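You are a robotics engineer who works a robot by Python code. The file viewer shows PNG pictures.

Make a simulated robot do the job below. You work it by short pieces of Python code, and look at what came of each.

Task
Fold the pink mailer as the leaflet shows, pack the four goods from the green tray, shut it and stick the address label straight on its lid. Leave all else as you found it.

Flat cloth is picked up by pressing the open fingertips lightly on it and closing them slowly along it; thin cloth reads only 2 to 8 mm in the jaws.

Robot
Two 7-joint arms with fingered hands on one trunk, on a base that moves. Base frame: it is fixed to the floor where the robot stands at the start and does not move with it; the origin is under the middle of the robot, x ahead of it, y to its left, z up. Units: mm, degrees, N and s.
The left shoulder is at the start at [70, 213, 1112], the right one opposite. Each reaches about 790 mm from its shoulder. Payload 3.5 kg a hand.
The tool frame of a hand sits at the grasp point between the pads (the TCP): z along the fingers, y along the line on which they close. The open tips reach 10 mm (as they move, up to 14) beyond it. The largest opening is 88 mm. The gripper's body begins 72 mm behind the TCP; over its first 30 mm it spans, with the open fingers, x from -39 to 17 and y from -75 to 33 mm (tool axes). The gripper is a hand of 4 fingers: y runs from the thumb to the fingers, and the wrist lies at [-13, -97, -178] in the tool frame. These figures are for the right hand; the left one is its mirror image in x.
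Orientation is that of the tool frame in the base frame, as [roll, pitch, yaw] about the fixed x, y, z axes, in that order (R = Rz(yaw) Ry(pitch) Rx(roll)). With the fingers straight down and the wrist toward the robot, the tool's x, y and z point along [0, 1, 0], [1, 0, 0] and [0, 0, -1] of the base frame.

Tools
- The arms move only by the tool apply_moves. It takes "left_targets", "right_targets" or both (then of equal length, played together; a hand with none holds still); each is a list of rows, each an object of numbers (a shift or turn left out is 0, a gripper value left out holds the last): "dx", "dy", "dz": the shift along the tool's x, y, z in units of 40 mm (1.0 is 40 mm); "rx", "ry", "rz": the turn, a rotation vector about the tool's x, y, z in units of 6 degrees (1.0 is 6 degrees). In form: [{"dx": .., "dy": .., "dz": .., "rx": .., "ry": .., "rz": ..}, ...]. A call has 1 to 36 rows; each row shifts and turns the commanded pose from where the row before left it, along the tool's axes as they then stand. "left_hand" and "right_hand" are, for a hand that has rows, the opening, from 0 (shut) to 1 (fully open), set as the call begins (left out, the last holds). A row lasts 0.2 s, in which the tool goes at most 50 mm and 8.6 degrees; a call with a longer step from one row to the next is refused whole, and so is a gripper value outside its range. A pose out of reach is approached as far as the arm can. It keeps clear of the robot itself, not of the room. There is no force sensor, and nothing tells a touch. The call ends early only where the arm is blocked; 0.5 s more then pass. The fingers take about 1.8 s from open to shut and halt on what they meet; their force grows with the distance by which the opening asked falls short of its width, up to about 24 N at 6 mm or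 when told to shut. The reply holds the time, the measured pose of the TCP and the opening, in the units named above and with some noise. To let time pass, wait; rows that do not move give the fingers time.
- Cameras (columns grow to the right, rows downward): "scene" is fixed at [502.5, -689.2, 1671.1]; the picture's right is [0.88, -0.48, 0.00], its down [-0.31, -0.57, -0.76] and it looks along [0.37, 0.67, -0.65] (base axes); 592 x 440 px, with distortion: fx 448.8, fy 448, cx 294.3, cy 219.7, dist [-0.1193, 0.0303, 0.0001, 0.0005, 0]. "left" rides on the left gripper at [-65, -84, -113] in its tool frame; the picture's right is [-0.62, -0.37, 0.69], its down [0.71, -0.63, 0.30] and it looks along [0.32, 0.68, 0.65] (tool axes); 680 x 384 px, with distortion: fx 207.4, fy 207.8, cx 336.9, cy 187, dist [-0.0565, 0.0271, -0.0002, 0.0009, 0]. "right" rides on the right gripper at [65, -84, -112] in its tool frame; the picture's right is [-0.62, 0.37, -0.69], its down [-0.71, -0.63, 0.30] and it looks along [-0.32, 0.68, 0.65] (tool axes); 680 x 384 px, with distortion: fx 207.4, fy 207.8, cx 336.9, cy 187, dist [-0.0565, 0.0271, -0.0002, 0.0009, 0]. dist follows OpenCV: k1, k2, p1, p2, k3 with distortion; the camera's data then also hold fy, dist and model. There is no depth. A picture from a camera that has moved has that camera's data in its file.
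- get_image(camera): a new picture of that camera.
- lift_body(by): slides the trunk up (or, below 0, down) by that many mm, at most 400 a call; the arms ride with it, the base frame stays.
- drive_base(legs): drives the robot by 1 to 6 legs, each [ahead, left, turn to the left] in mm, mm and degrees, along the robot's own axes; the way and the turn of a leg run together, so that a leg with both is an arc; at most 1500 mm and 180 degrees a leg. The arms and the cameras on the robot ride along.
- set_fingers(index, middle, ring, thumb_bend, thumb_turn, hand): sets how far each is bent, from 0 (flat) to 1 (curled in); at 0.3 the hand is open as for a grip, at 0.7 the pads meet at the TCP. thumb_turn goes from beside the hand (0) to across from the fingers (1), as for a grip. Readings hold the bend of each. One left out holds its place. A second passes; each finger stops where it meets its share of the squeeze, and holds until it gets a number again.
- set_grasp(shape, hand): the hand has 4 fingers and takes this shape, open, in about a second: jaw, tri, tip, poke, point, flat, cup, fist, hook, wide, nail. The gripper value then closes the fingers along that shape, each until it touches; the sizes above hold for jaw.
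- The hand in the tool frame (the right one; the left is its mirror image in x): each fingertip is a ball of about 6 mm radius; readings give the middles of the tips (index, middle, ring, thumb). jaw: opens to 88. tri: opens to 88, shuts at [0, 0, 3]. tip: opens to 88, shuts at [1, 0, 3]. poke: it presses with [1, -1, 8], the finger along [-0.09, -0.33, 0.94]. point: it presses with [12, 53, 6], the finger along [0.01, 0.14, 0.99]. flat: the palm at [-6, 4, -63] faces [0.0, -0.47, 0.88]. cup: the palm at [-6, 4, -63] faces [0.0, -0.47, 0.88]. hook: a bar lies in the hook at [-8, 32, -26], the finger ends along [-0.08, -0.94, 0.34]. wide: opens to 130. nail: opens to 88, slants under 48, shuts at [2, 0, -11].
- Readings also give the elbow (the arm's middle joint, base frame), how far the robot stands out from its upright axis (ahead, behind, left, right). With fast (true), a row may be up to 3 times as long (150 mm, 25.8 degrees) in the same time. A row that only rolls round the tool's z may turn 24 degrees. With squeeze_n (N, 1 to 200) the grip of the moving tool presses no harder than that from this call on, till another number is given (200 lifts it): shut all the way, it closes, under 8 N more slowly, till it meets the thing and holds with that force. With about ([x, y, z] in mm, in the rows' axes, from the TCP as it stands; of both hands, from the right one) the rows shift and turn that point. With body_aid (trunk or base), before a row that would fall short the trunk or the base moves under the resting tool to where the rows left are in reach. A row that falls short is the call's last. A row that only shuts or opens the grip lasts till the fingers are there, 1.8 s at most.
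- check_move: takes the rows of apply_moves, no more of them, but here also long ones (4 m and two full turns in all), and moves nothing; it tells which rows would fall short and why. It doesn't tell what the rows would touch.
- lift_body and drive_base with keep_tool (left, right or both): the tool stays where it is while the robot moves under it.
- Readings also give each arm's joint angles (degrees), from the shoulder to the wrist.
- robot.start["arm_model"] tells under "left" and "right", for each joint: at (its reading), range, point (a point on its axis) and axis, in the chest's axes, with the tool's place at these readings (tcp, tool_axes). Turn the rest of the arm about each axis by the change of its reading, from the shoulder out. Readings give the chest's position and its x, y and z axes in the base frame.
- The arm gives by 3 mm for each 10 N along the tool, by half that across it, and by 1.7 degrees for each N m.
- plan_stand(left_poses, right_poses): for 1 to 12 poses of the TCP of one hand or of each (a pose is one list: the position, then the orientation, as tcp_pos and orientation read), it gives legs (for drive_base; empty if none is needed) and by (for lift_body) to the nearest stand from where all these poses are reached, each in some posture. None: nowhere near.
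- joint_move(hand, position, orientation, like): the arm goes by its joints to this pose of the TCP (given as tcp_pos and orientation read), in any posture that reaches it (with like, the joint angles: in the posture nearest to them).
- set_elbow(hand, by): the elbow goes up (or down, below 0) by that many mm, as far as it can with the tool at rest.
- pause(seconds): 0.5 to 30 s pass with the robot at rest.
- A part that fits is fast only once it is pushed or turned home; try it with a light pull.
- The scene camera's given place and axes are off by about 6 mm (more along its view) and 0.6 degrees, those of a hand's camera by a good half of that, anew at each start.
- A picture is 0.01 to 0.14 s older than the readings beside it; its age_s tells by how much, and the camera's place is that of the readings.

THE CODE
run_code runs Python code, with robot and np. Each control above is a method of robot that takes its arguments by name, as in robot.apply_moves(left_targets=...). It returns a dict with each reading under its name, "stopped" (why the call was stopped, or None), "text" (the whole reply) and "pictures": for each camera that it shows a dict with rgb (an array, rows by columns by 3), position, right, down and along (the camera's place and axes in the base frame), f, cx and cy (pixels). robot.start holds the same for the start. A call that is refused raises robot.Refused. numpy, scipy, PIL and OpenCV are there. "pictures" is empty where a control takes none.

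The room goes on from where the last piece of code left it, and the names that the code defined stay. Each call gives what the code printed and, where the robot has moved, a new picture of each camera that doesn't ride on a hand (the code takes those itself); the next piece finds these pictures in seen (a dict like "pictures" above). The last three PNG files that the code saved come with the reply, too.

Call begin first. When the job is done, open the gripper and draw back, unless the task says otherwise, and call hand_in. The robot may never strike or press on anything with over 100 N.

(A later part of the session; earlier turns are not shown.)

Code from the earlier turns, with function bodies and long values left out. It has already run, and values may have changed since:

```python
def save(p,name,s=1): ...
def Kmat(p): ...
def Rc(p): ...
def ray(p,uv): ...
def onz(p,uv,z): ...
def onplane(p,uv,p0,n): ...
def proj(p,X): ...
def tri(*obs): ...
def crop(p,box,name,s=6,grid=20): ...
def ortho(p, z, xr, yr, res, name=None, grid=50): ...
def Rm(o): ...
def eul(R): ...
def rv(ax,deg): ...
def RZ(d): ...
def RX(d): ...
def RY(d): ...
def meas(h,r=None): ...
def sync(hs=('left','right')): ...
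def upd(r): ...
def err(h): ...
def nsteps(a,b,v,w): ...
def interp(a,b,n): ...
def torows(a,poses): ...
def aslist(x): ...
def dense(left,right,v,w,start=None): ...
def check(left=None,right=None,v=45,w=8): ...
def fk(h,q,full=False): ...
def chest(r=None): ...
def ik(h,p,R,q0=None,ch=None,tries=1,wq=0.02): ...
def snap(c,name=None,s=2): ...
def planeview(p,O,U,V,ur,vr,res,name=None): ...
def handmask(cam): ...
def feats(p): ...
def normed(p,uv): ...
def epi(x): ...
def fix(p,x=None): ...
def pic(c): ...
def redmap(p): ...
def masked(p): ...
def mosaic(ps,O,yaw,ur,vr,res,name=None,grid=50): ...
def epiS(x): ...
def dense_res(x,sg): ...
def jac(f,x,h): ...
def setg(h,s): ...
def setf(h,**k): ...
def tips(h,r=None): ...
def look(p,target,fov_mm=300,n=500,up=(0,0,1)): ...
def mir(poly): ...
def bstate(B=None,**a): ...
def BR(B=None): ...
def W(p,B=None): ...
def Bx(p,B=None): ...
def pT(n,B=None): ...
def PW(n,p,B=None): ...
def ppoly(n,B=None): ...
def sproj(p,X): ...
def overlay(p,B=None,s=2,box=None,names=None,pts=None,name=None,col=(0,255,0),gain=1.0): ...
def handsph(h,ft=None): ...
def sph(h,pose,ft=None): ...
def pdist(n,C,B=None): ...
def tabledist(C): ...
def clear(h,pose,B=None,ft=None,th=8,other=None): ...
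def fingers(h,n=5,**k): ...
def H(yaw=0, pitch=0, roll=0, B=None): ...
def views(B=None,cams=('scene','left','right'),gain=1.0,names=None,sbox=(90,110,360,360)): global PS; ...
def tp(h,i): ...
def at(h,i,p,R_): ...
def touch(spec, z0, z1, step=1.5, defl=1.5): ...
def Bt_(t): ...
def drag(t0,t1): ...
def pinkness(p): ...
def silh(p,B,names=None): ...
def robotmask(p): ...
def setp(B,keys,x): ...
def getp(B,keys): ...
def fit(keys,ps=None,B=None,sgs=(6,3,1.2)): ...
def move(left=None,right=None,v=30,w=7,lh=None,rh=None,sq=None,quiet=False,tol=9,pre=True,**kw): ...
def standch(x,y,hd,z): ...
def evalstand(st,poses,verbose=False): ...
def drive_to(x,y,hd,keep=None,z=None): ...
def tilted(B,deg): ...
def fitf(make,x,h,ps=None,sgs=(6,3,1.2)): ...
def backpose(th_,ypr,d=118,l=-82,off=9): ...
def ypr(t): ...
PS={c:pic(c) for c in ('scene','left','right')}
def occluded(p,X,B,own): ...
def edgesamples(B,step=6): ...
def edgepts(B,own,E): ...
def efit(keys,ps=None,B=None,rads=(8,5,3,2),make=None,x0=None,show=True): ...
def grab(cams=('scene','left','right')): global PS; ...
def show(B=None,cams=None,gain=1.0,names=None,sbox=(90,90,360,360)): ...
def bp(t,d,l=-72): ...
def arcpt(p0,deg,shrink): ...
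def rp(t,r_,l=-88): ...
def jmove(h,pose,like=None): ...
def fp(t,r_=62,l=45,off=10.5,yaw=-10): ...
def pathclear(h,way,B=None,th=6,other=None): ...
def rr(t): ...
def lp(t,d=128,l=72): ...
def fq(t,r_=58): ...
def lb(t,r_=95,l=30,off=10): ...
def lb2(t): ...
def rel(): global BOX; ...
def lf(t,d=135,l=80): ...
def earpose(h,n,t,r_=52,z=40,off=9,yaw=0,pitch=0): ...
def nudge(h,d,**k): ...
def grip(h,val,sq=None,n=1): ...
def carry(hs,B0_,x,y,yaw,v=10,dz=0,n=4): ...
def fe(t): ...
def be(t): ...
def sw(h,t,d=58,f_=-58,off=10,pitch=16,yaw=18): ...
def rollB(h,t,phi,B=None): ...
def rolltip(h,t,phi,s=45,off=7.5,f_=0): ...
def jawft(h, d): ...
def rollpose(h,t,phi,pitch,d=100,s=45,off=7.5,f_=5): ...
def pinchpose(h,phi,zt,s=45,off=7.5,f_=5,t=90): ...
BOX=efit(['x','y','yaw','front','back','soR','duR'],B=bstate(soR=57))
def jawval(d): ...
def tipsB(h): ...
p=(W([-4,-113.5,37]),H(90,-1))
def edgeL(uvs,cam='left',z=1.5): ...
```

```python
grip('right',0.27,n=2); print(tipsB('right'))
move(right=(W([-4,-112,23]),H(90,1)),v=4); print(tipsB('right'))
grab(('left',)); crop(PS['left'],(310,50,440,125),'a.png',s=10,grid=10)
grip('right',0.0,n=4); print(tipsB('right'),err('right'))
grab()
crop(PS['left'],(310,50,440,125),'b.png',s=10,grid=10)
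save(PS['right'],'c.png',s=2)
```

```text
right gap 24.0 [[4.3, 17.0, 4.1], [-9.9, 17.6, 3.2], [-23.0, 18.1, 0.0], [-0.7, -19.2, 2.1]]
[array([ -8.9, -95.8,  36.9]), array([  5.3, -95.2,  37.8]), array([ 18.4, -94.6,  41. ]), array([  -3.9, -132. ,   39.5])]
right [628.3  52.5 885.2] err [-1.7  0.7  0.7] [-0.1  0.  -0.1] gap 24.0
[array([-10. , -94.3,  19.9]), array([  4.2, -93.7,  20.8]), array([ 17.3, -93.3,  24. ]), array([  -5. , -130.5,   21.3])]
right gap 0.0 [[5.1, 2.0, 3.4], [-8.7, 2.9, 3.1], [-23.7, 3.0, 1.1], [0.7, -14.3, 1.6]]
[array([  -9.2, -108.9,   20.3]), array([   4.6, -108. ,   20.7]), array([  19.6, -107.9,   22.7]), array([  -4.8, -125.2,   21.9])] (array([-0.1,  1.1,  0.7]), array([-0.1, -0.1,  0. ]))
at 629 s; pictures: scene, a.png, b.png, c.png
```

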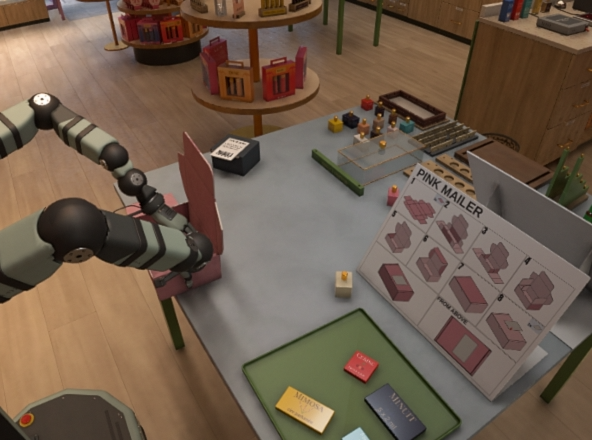

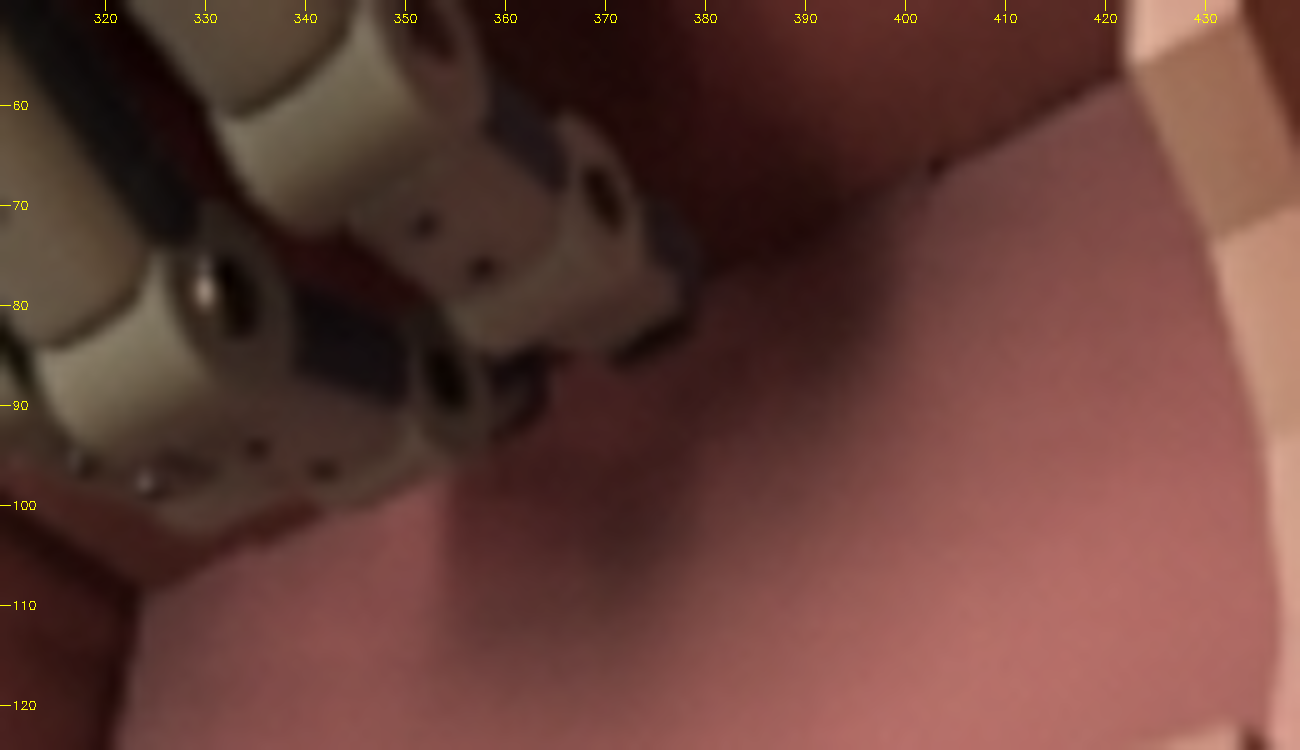

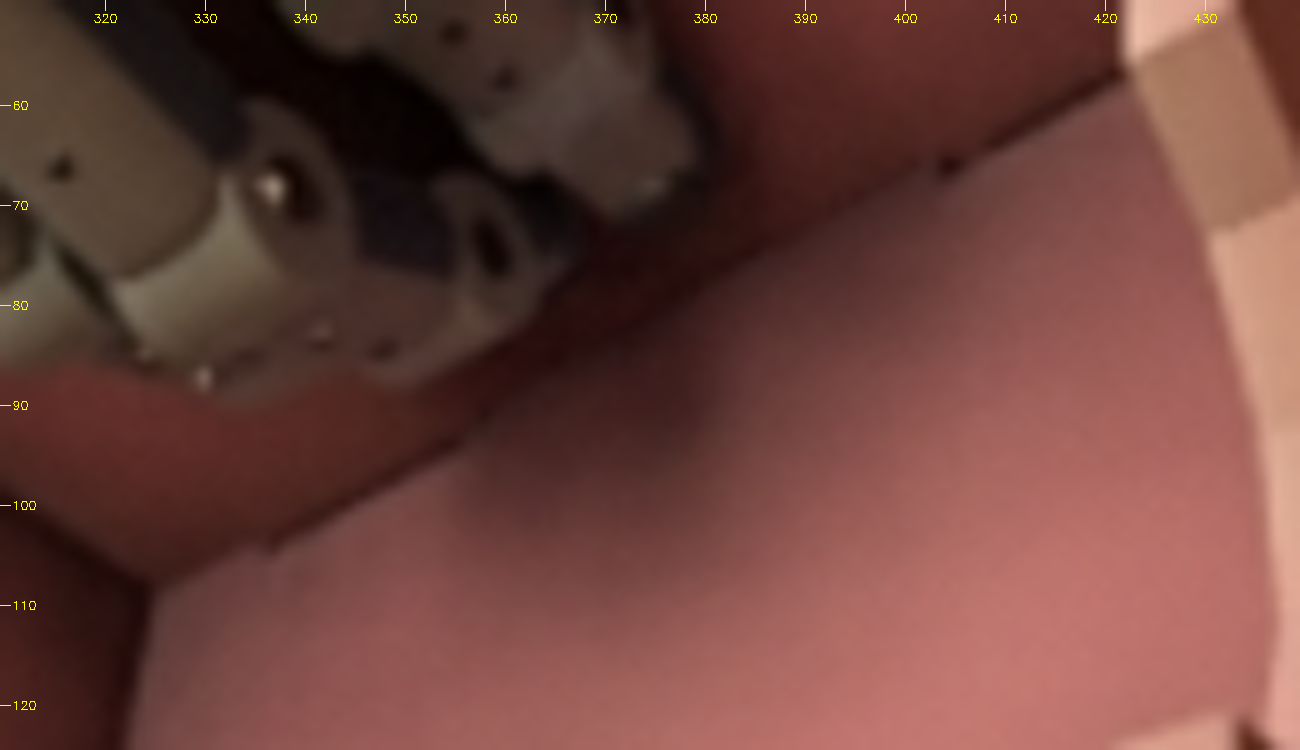

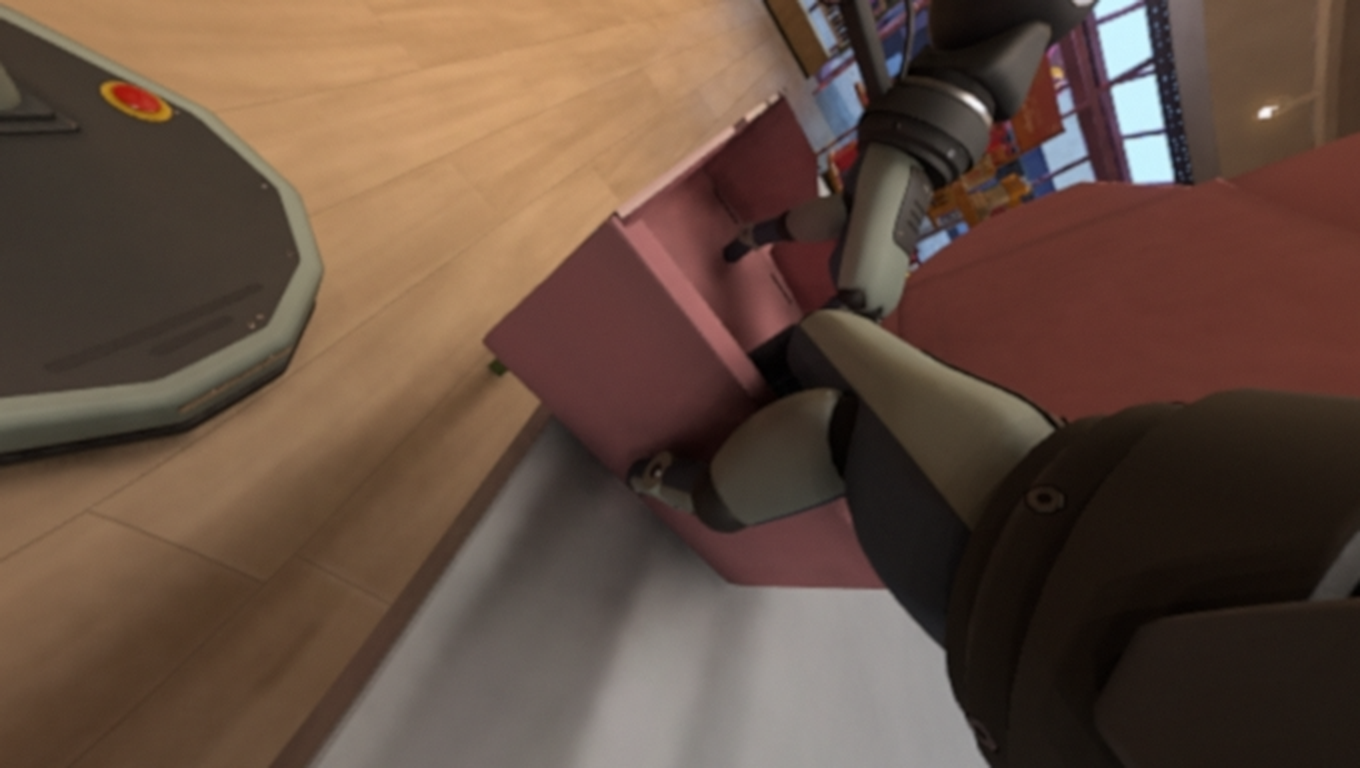

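```python
grip('right',0.45,n=2)
move(right=[(W([-4,-114,60]),H(90,1)),(W([-10,-118,115]),H(90,1)),(W([-50,-130,140]),H(80,0))],v=18)
grab()
BOX=bstate(soR=90,stR=90,siR=90,feR=90,beR=90,front=89,back=87)
BOX=efit(['x','y','yaw','back','lid','soR','duR','duL','feL','beL','tuck'],B=BOX)
show(BOX)
```

```text
right gap 40.1 [[5.1, 26.4, 2.6], [-9.4, 26.1, 3.6], [-23.1, 25.8, 0.3], [0.2, -26.7, 2.6]]
right [ 584.5   34.8 1002.1] err [0.5 1.  0.6] [0.  0.1 0.1] gap 40.1
x=633.7(0.3) y=164.6(0.5) yaw=-0.4(0.2) back=81.9(1.2) lid=6.2(2.0) soR=88.5(0.7) duR=13.5(1.6) duL=4.9(2.9) feL=88.8(2.9) beL=94.5(1.0) tuck=1.5(3.2) n 568 med 0.46
at 638 s; pictures: scene, a.png, b.png, c.png
```

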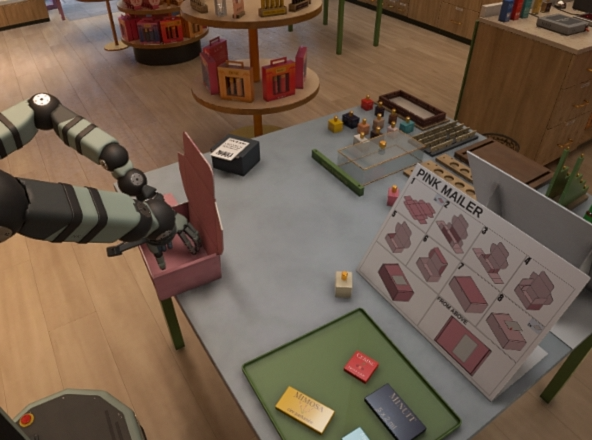

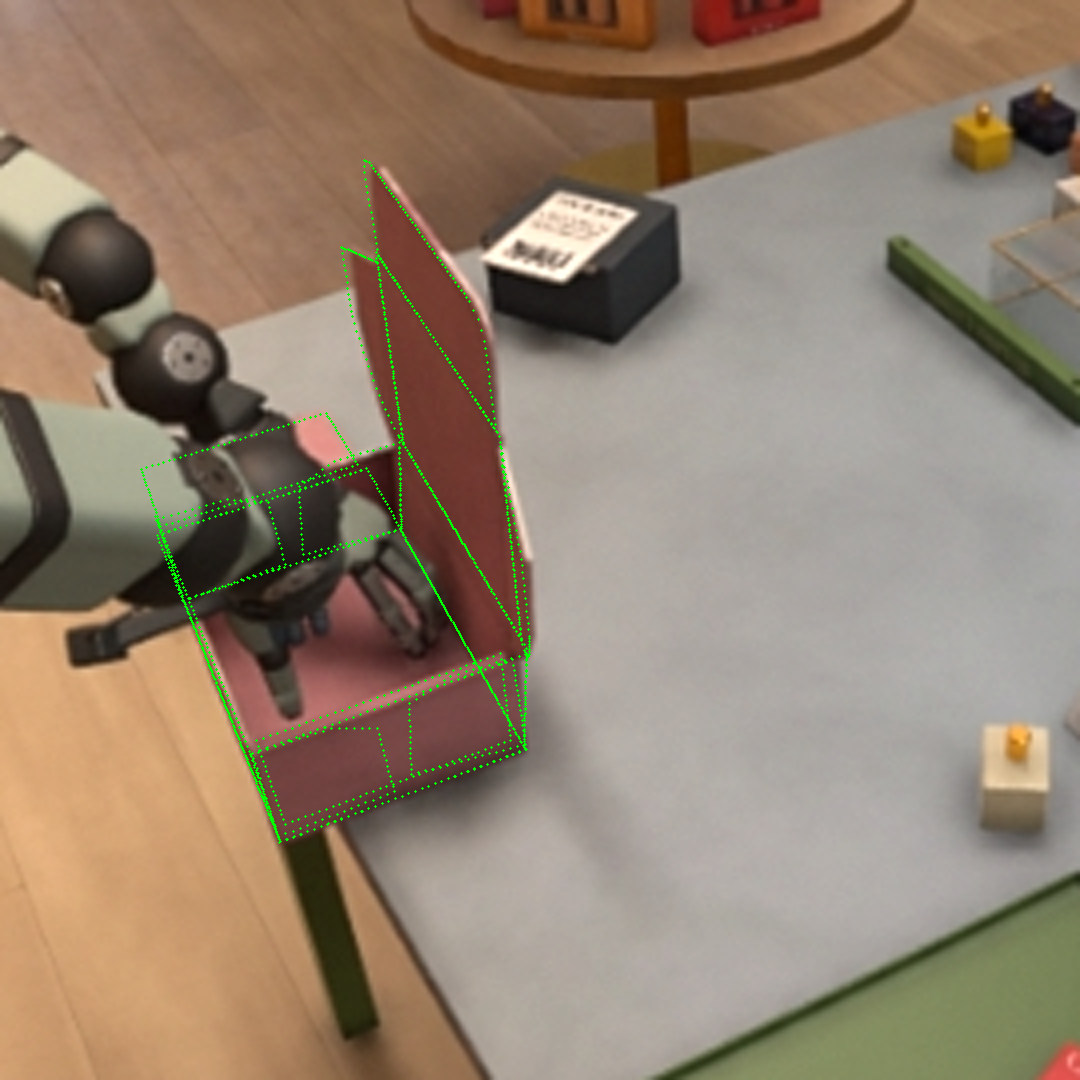

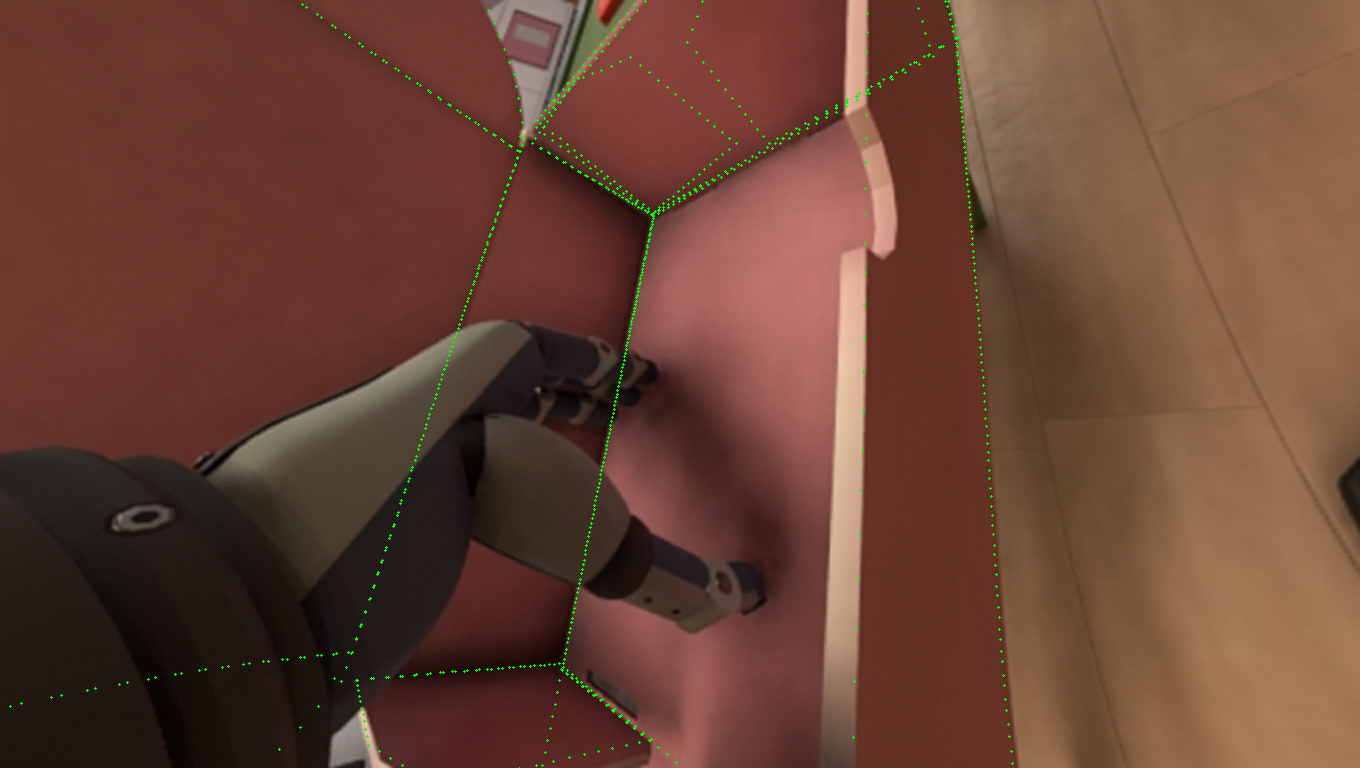

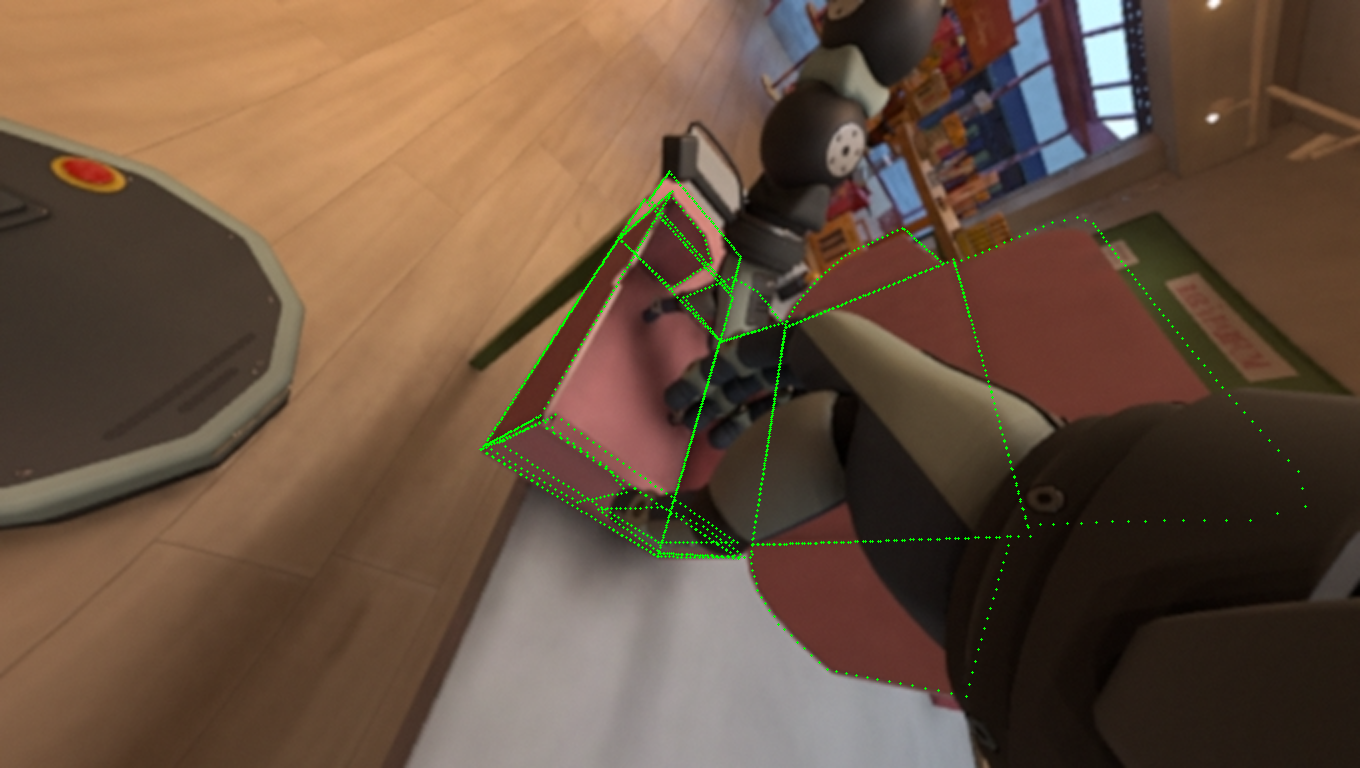

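```python
BOX=bstate(back=86.5,lid=1.5,duR=11,duL=1,tuck=0,soR=90); BOX['O']=np.array([634,164,861.5]); BOX['yaw']=-0.1
way=[(W([12,28,20]),H(-48,0)),(W([0,35,110]),H(-48,0)),(W([-60,120,150]),H(-30,0))]
print(pathclear('left',way))
move(left=way,v=22,tol=13)
grab()
BOX=efit(['x','y','yaw','back','lid','duR','duL','feL','beL'],B=BOX)
show(BOX)
```

```text
{'base': ('middle', 1.6, 0.0), 'table': ('middle', 3.4, 0.0)}
left [ 573.4  284.  1010.8] err [-0.8 -0.1 -0.7] [ 0.  -0.1 -0. ] gap 85.1
x=633.5(0.3) y=164.3(0.4) yaw=-0.1(0.1) back=84.1(1.2) lid=3.6(1.6) duR=12.1(1.4) duL=0.9(2.2) feL=85.4(0.9) beL=96.5(1.2) n 834 med 0.49
at 644 s; pictures: scene, a.png, b.png, c.png
```

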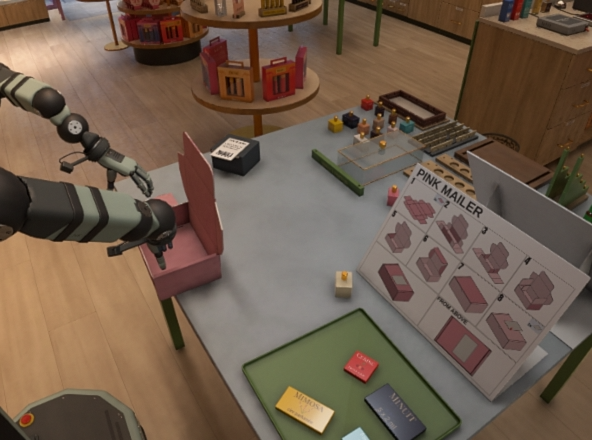

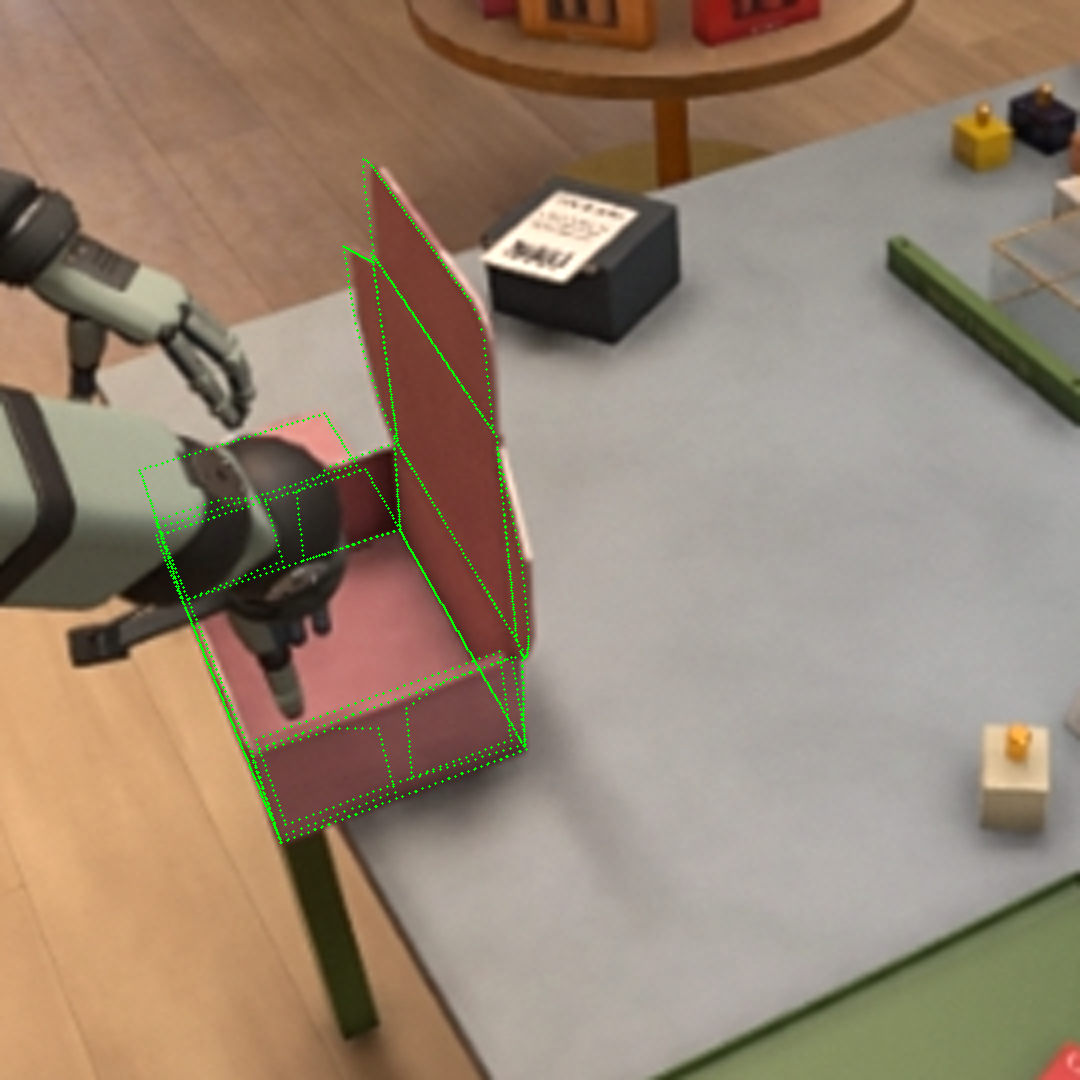

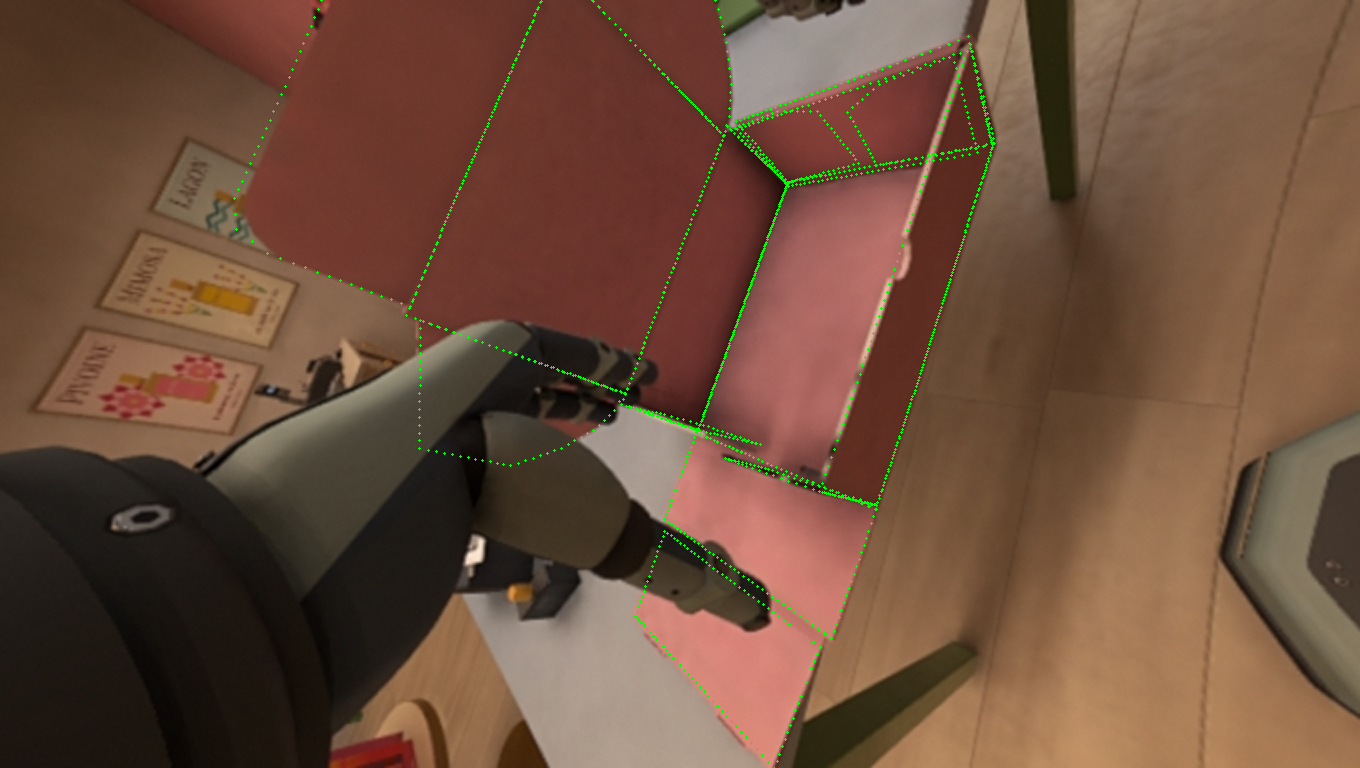

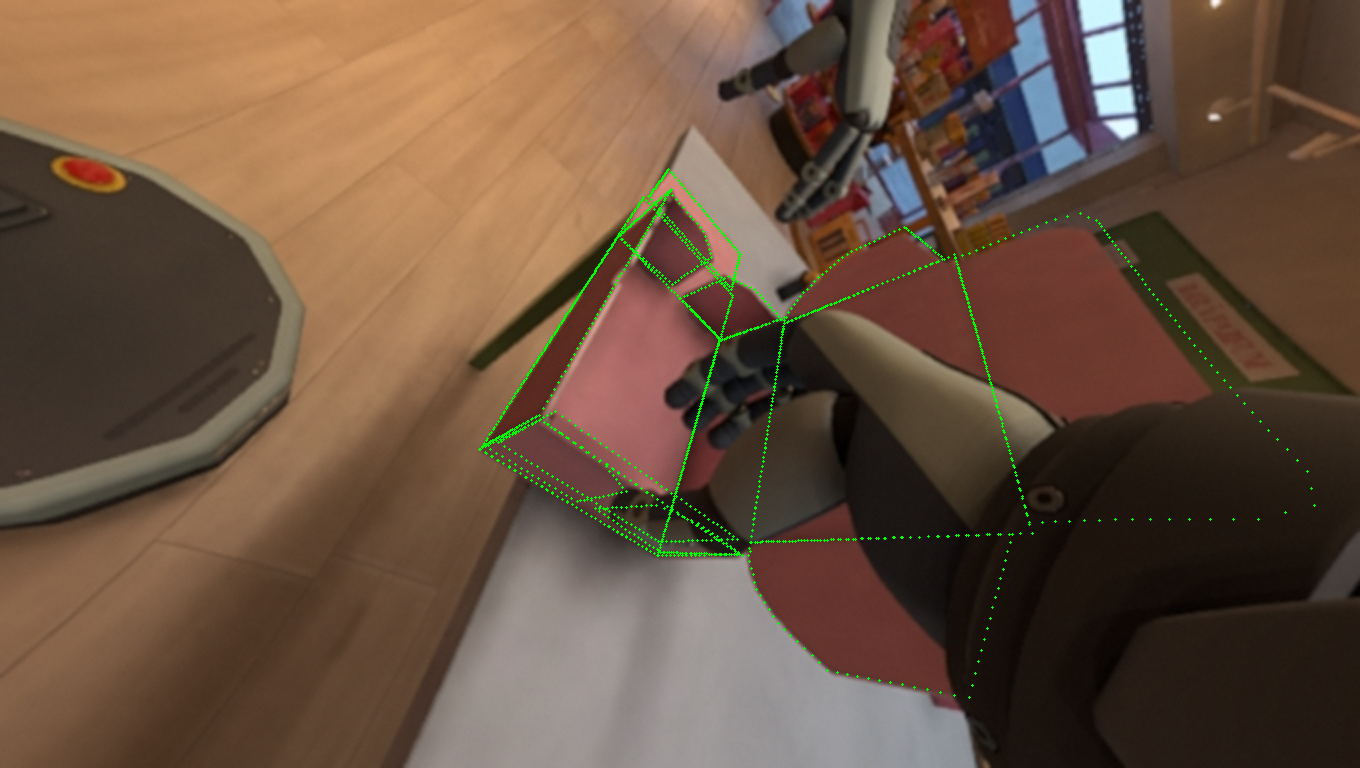

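```python
move(right=[(W([-10,-114.5,120]),H(90,0)),(W([-6,-114.5,45]),H(90,0))],v=18)
grip('right',0.0,sq=12,n=3); print(tipsB('right'))
BOX=carry(['right'],BOX,622,162,5.5,v=5,dz=0.5)
grip('right',0.45,n=2)
move(right=[(W([-6,-114.5,120]),H(90,0)),(W([-30,-60,135]),H(55,0))],v=20)
grab()
BOX=efit(['x','y','yaw','back','lid'],B=BOX)
show(BOX)
```

```text
right [626.1  50.9 904.3] err [-1.1  1.1 -2.2] [-0.1  0.  -0.2] gap 40.1
right gap 5.0 [[3.7, 5.1, 2.9], [-8.4, 4.8, 2.8], [-22.7, 4.6, 0.3], [0.0, -12.4, 2.3]]
[array([ -10.9, -108.4,   41.3]), array([   1.2, -108.7,   41.4]), array([  15.5, -109. ,   43.9]), array([  -7.3, -125.9,   41.9])]
right [626.3  48.  907. ] err [-0.7  0.5  0. ] [-0.2  0.2  0.1] gap 4.1
right gap 38.9 [[4.8, 26.0, 2.8], [-9.8, 25.6, 3.1], [-22.6, 25.9, 0.6], [0.5, -26.1, 2.8]]
right [596.9 100.3 996.2] err [-1.   0.9 -0.3] [ 0.1 -0.3 -0.3] gap 39.1
x=637.7(0.3) y=159.8(0.3) yaw=-2.0(0.1) back=84.8(0.8) lid=2.7(1.1) n 890 med 0.56
at 654 s; pictures: scene, a.png, b.png, c.png
```

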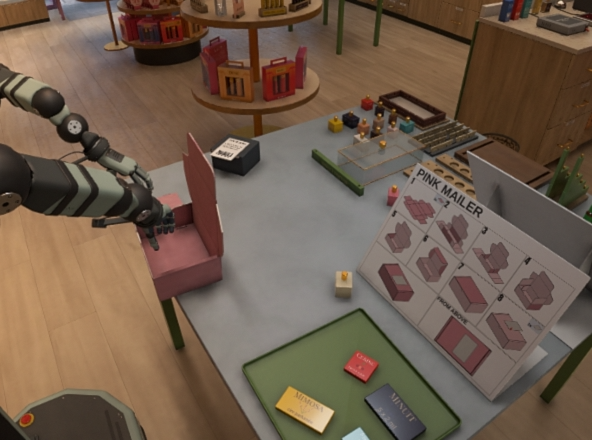

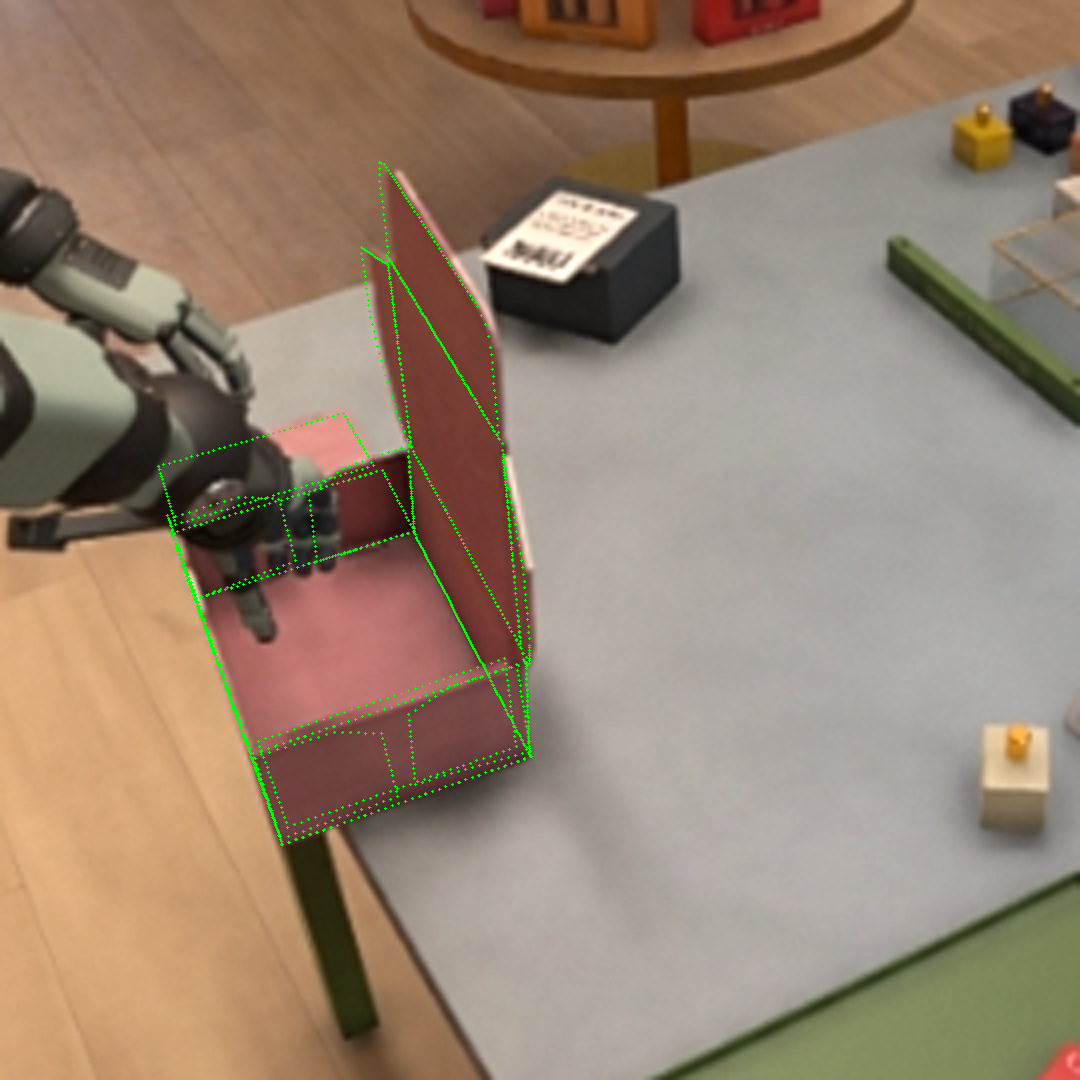

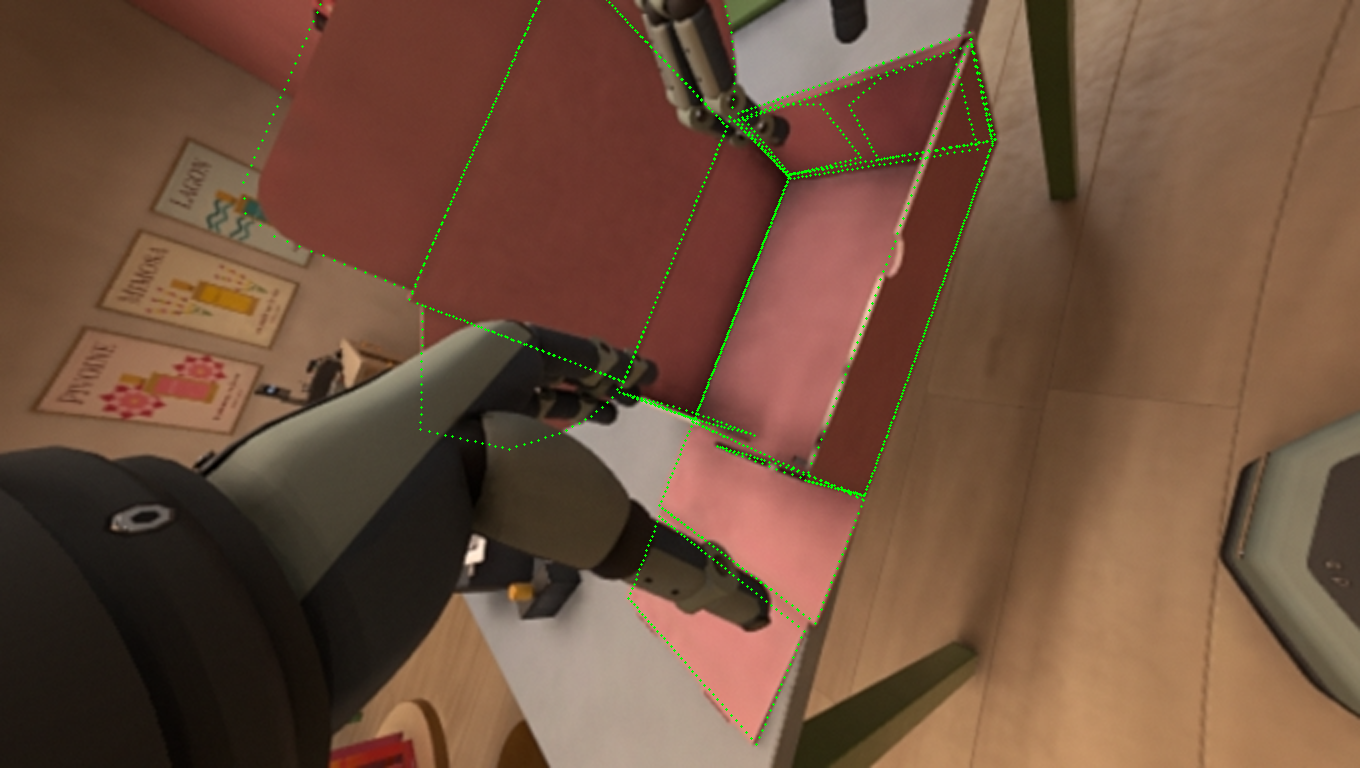

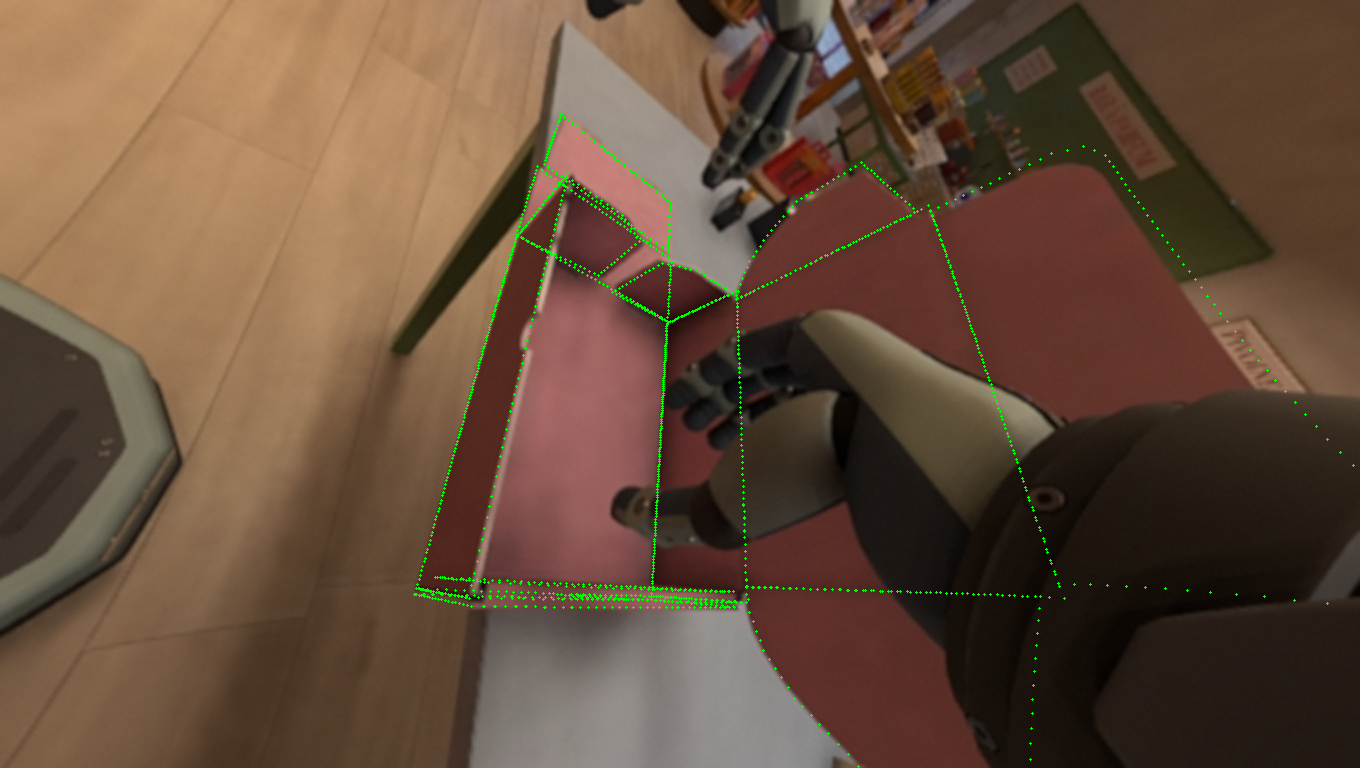

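```python
move(right=(W([-50,-110,140]),H(55,0)),v=25)
way=[(W([-5,68,130]),H(0,0)),(W([0,68,25]),H(0,0))]
print(pathclear('left',way))
for f_ in (-10,-15,-20): print(f_,clear('left',(W([f_,68,25]),H(0,0))))
move(left=way,v=22)
move(left=(W([-41,68,25]),H(0,0)),v=4)
move(left=[(W([-22,68,25]),H(0,0)),(W([-22,68,120]),H(0,0)),(W([-70,120,150]),H(-30,0))],v=20)
grab()
B=bstate(); B['O']=BOX['O']+[-14,-3,0]; B['yaw']=4.5
BOX=efit(['x','y','yaw','back','lid'],B=B,rads=(12,8,5,3,2))
show(BOX)
```

```text
right [ 581.2   53.5 1001.1] err [-2.7  1.9 -0.4] [ 0.1 -0.2  0.3] gap 39.1
{}
-10 {'beL': ('ring1', 7.9)}
-15 {'front': ('thumb', 6.2), 'beL': ('ring1', 7.7)}
-20 {'front': ('thumb', 1.2), 'beL': ('ring1', 7.2)}
left [640.8 227.  885.7] err [ 0.8 -0.7 -0.8] [ 0.2 -0.1  0. ] gap 85.1
left [600.3 228.5 886.1] err [ 1.2 -0.7 -0.4] [ 0.2 -0.1  0. ] gap 85.1
left [ 572.   282.3 1011.7] err [0.1 0.2 0.2] [ 0.1 -0.4 -0.2] gap 85.1
x=618.7(0.3) y=161.5(0.3) yaw=1.1(0.1) back=83.6(0.7) lid=3.9(1.0) n 929 med 0.49
at 663 s; pictures: scene, a.png, b.png, c.png
```

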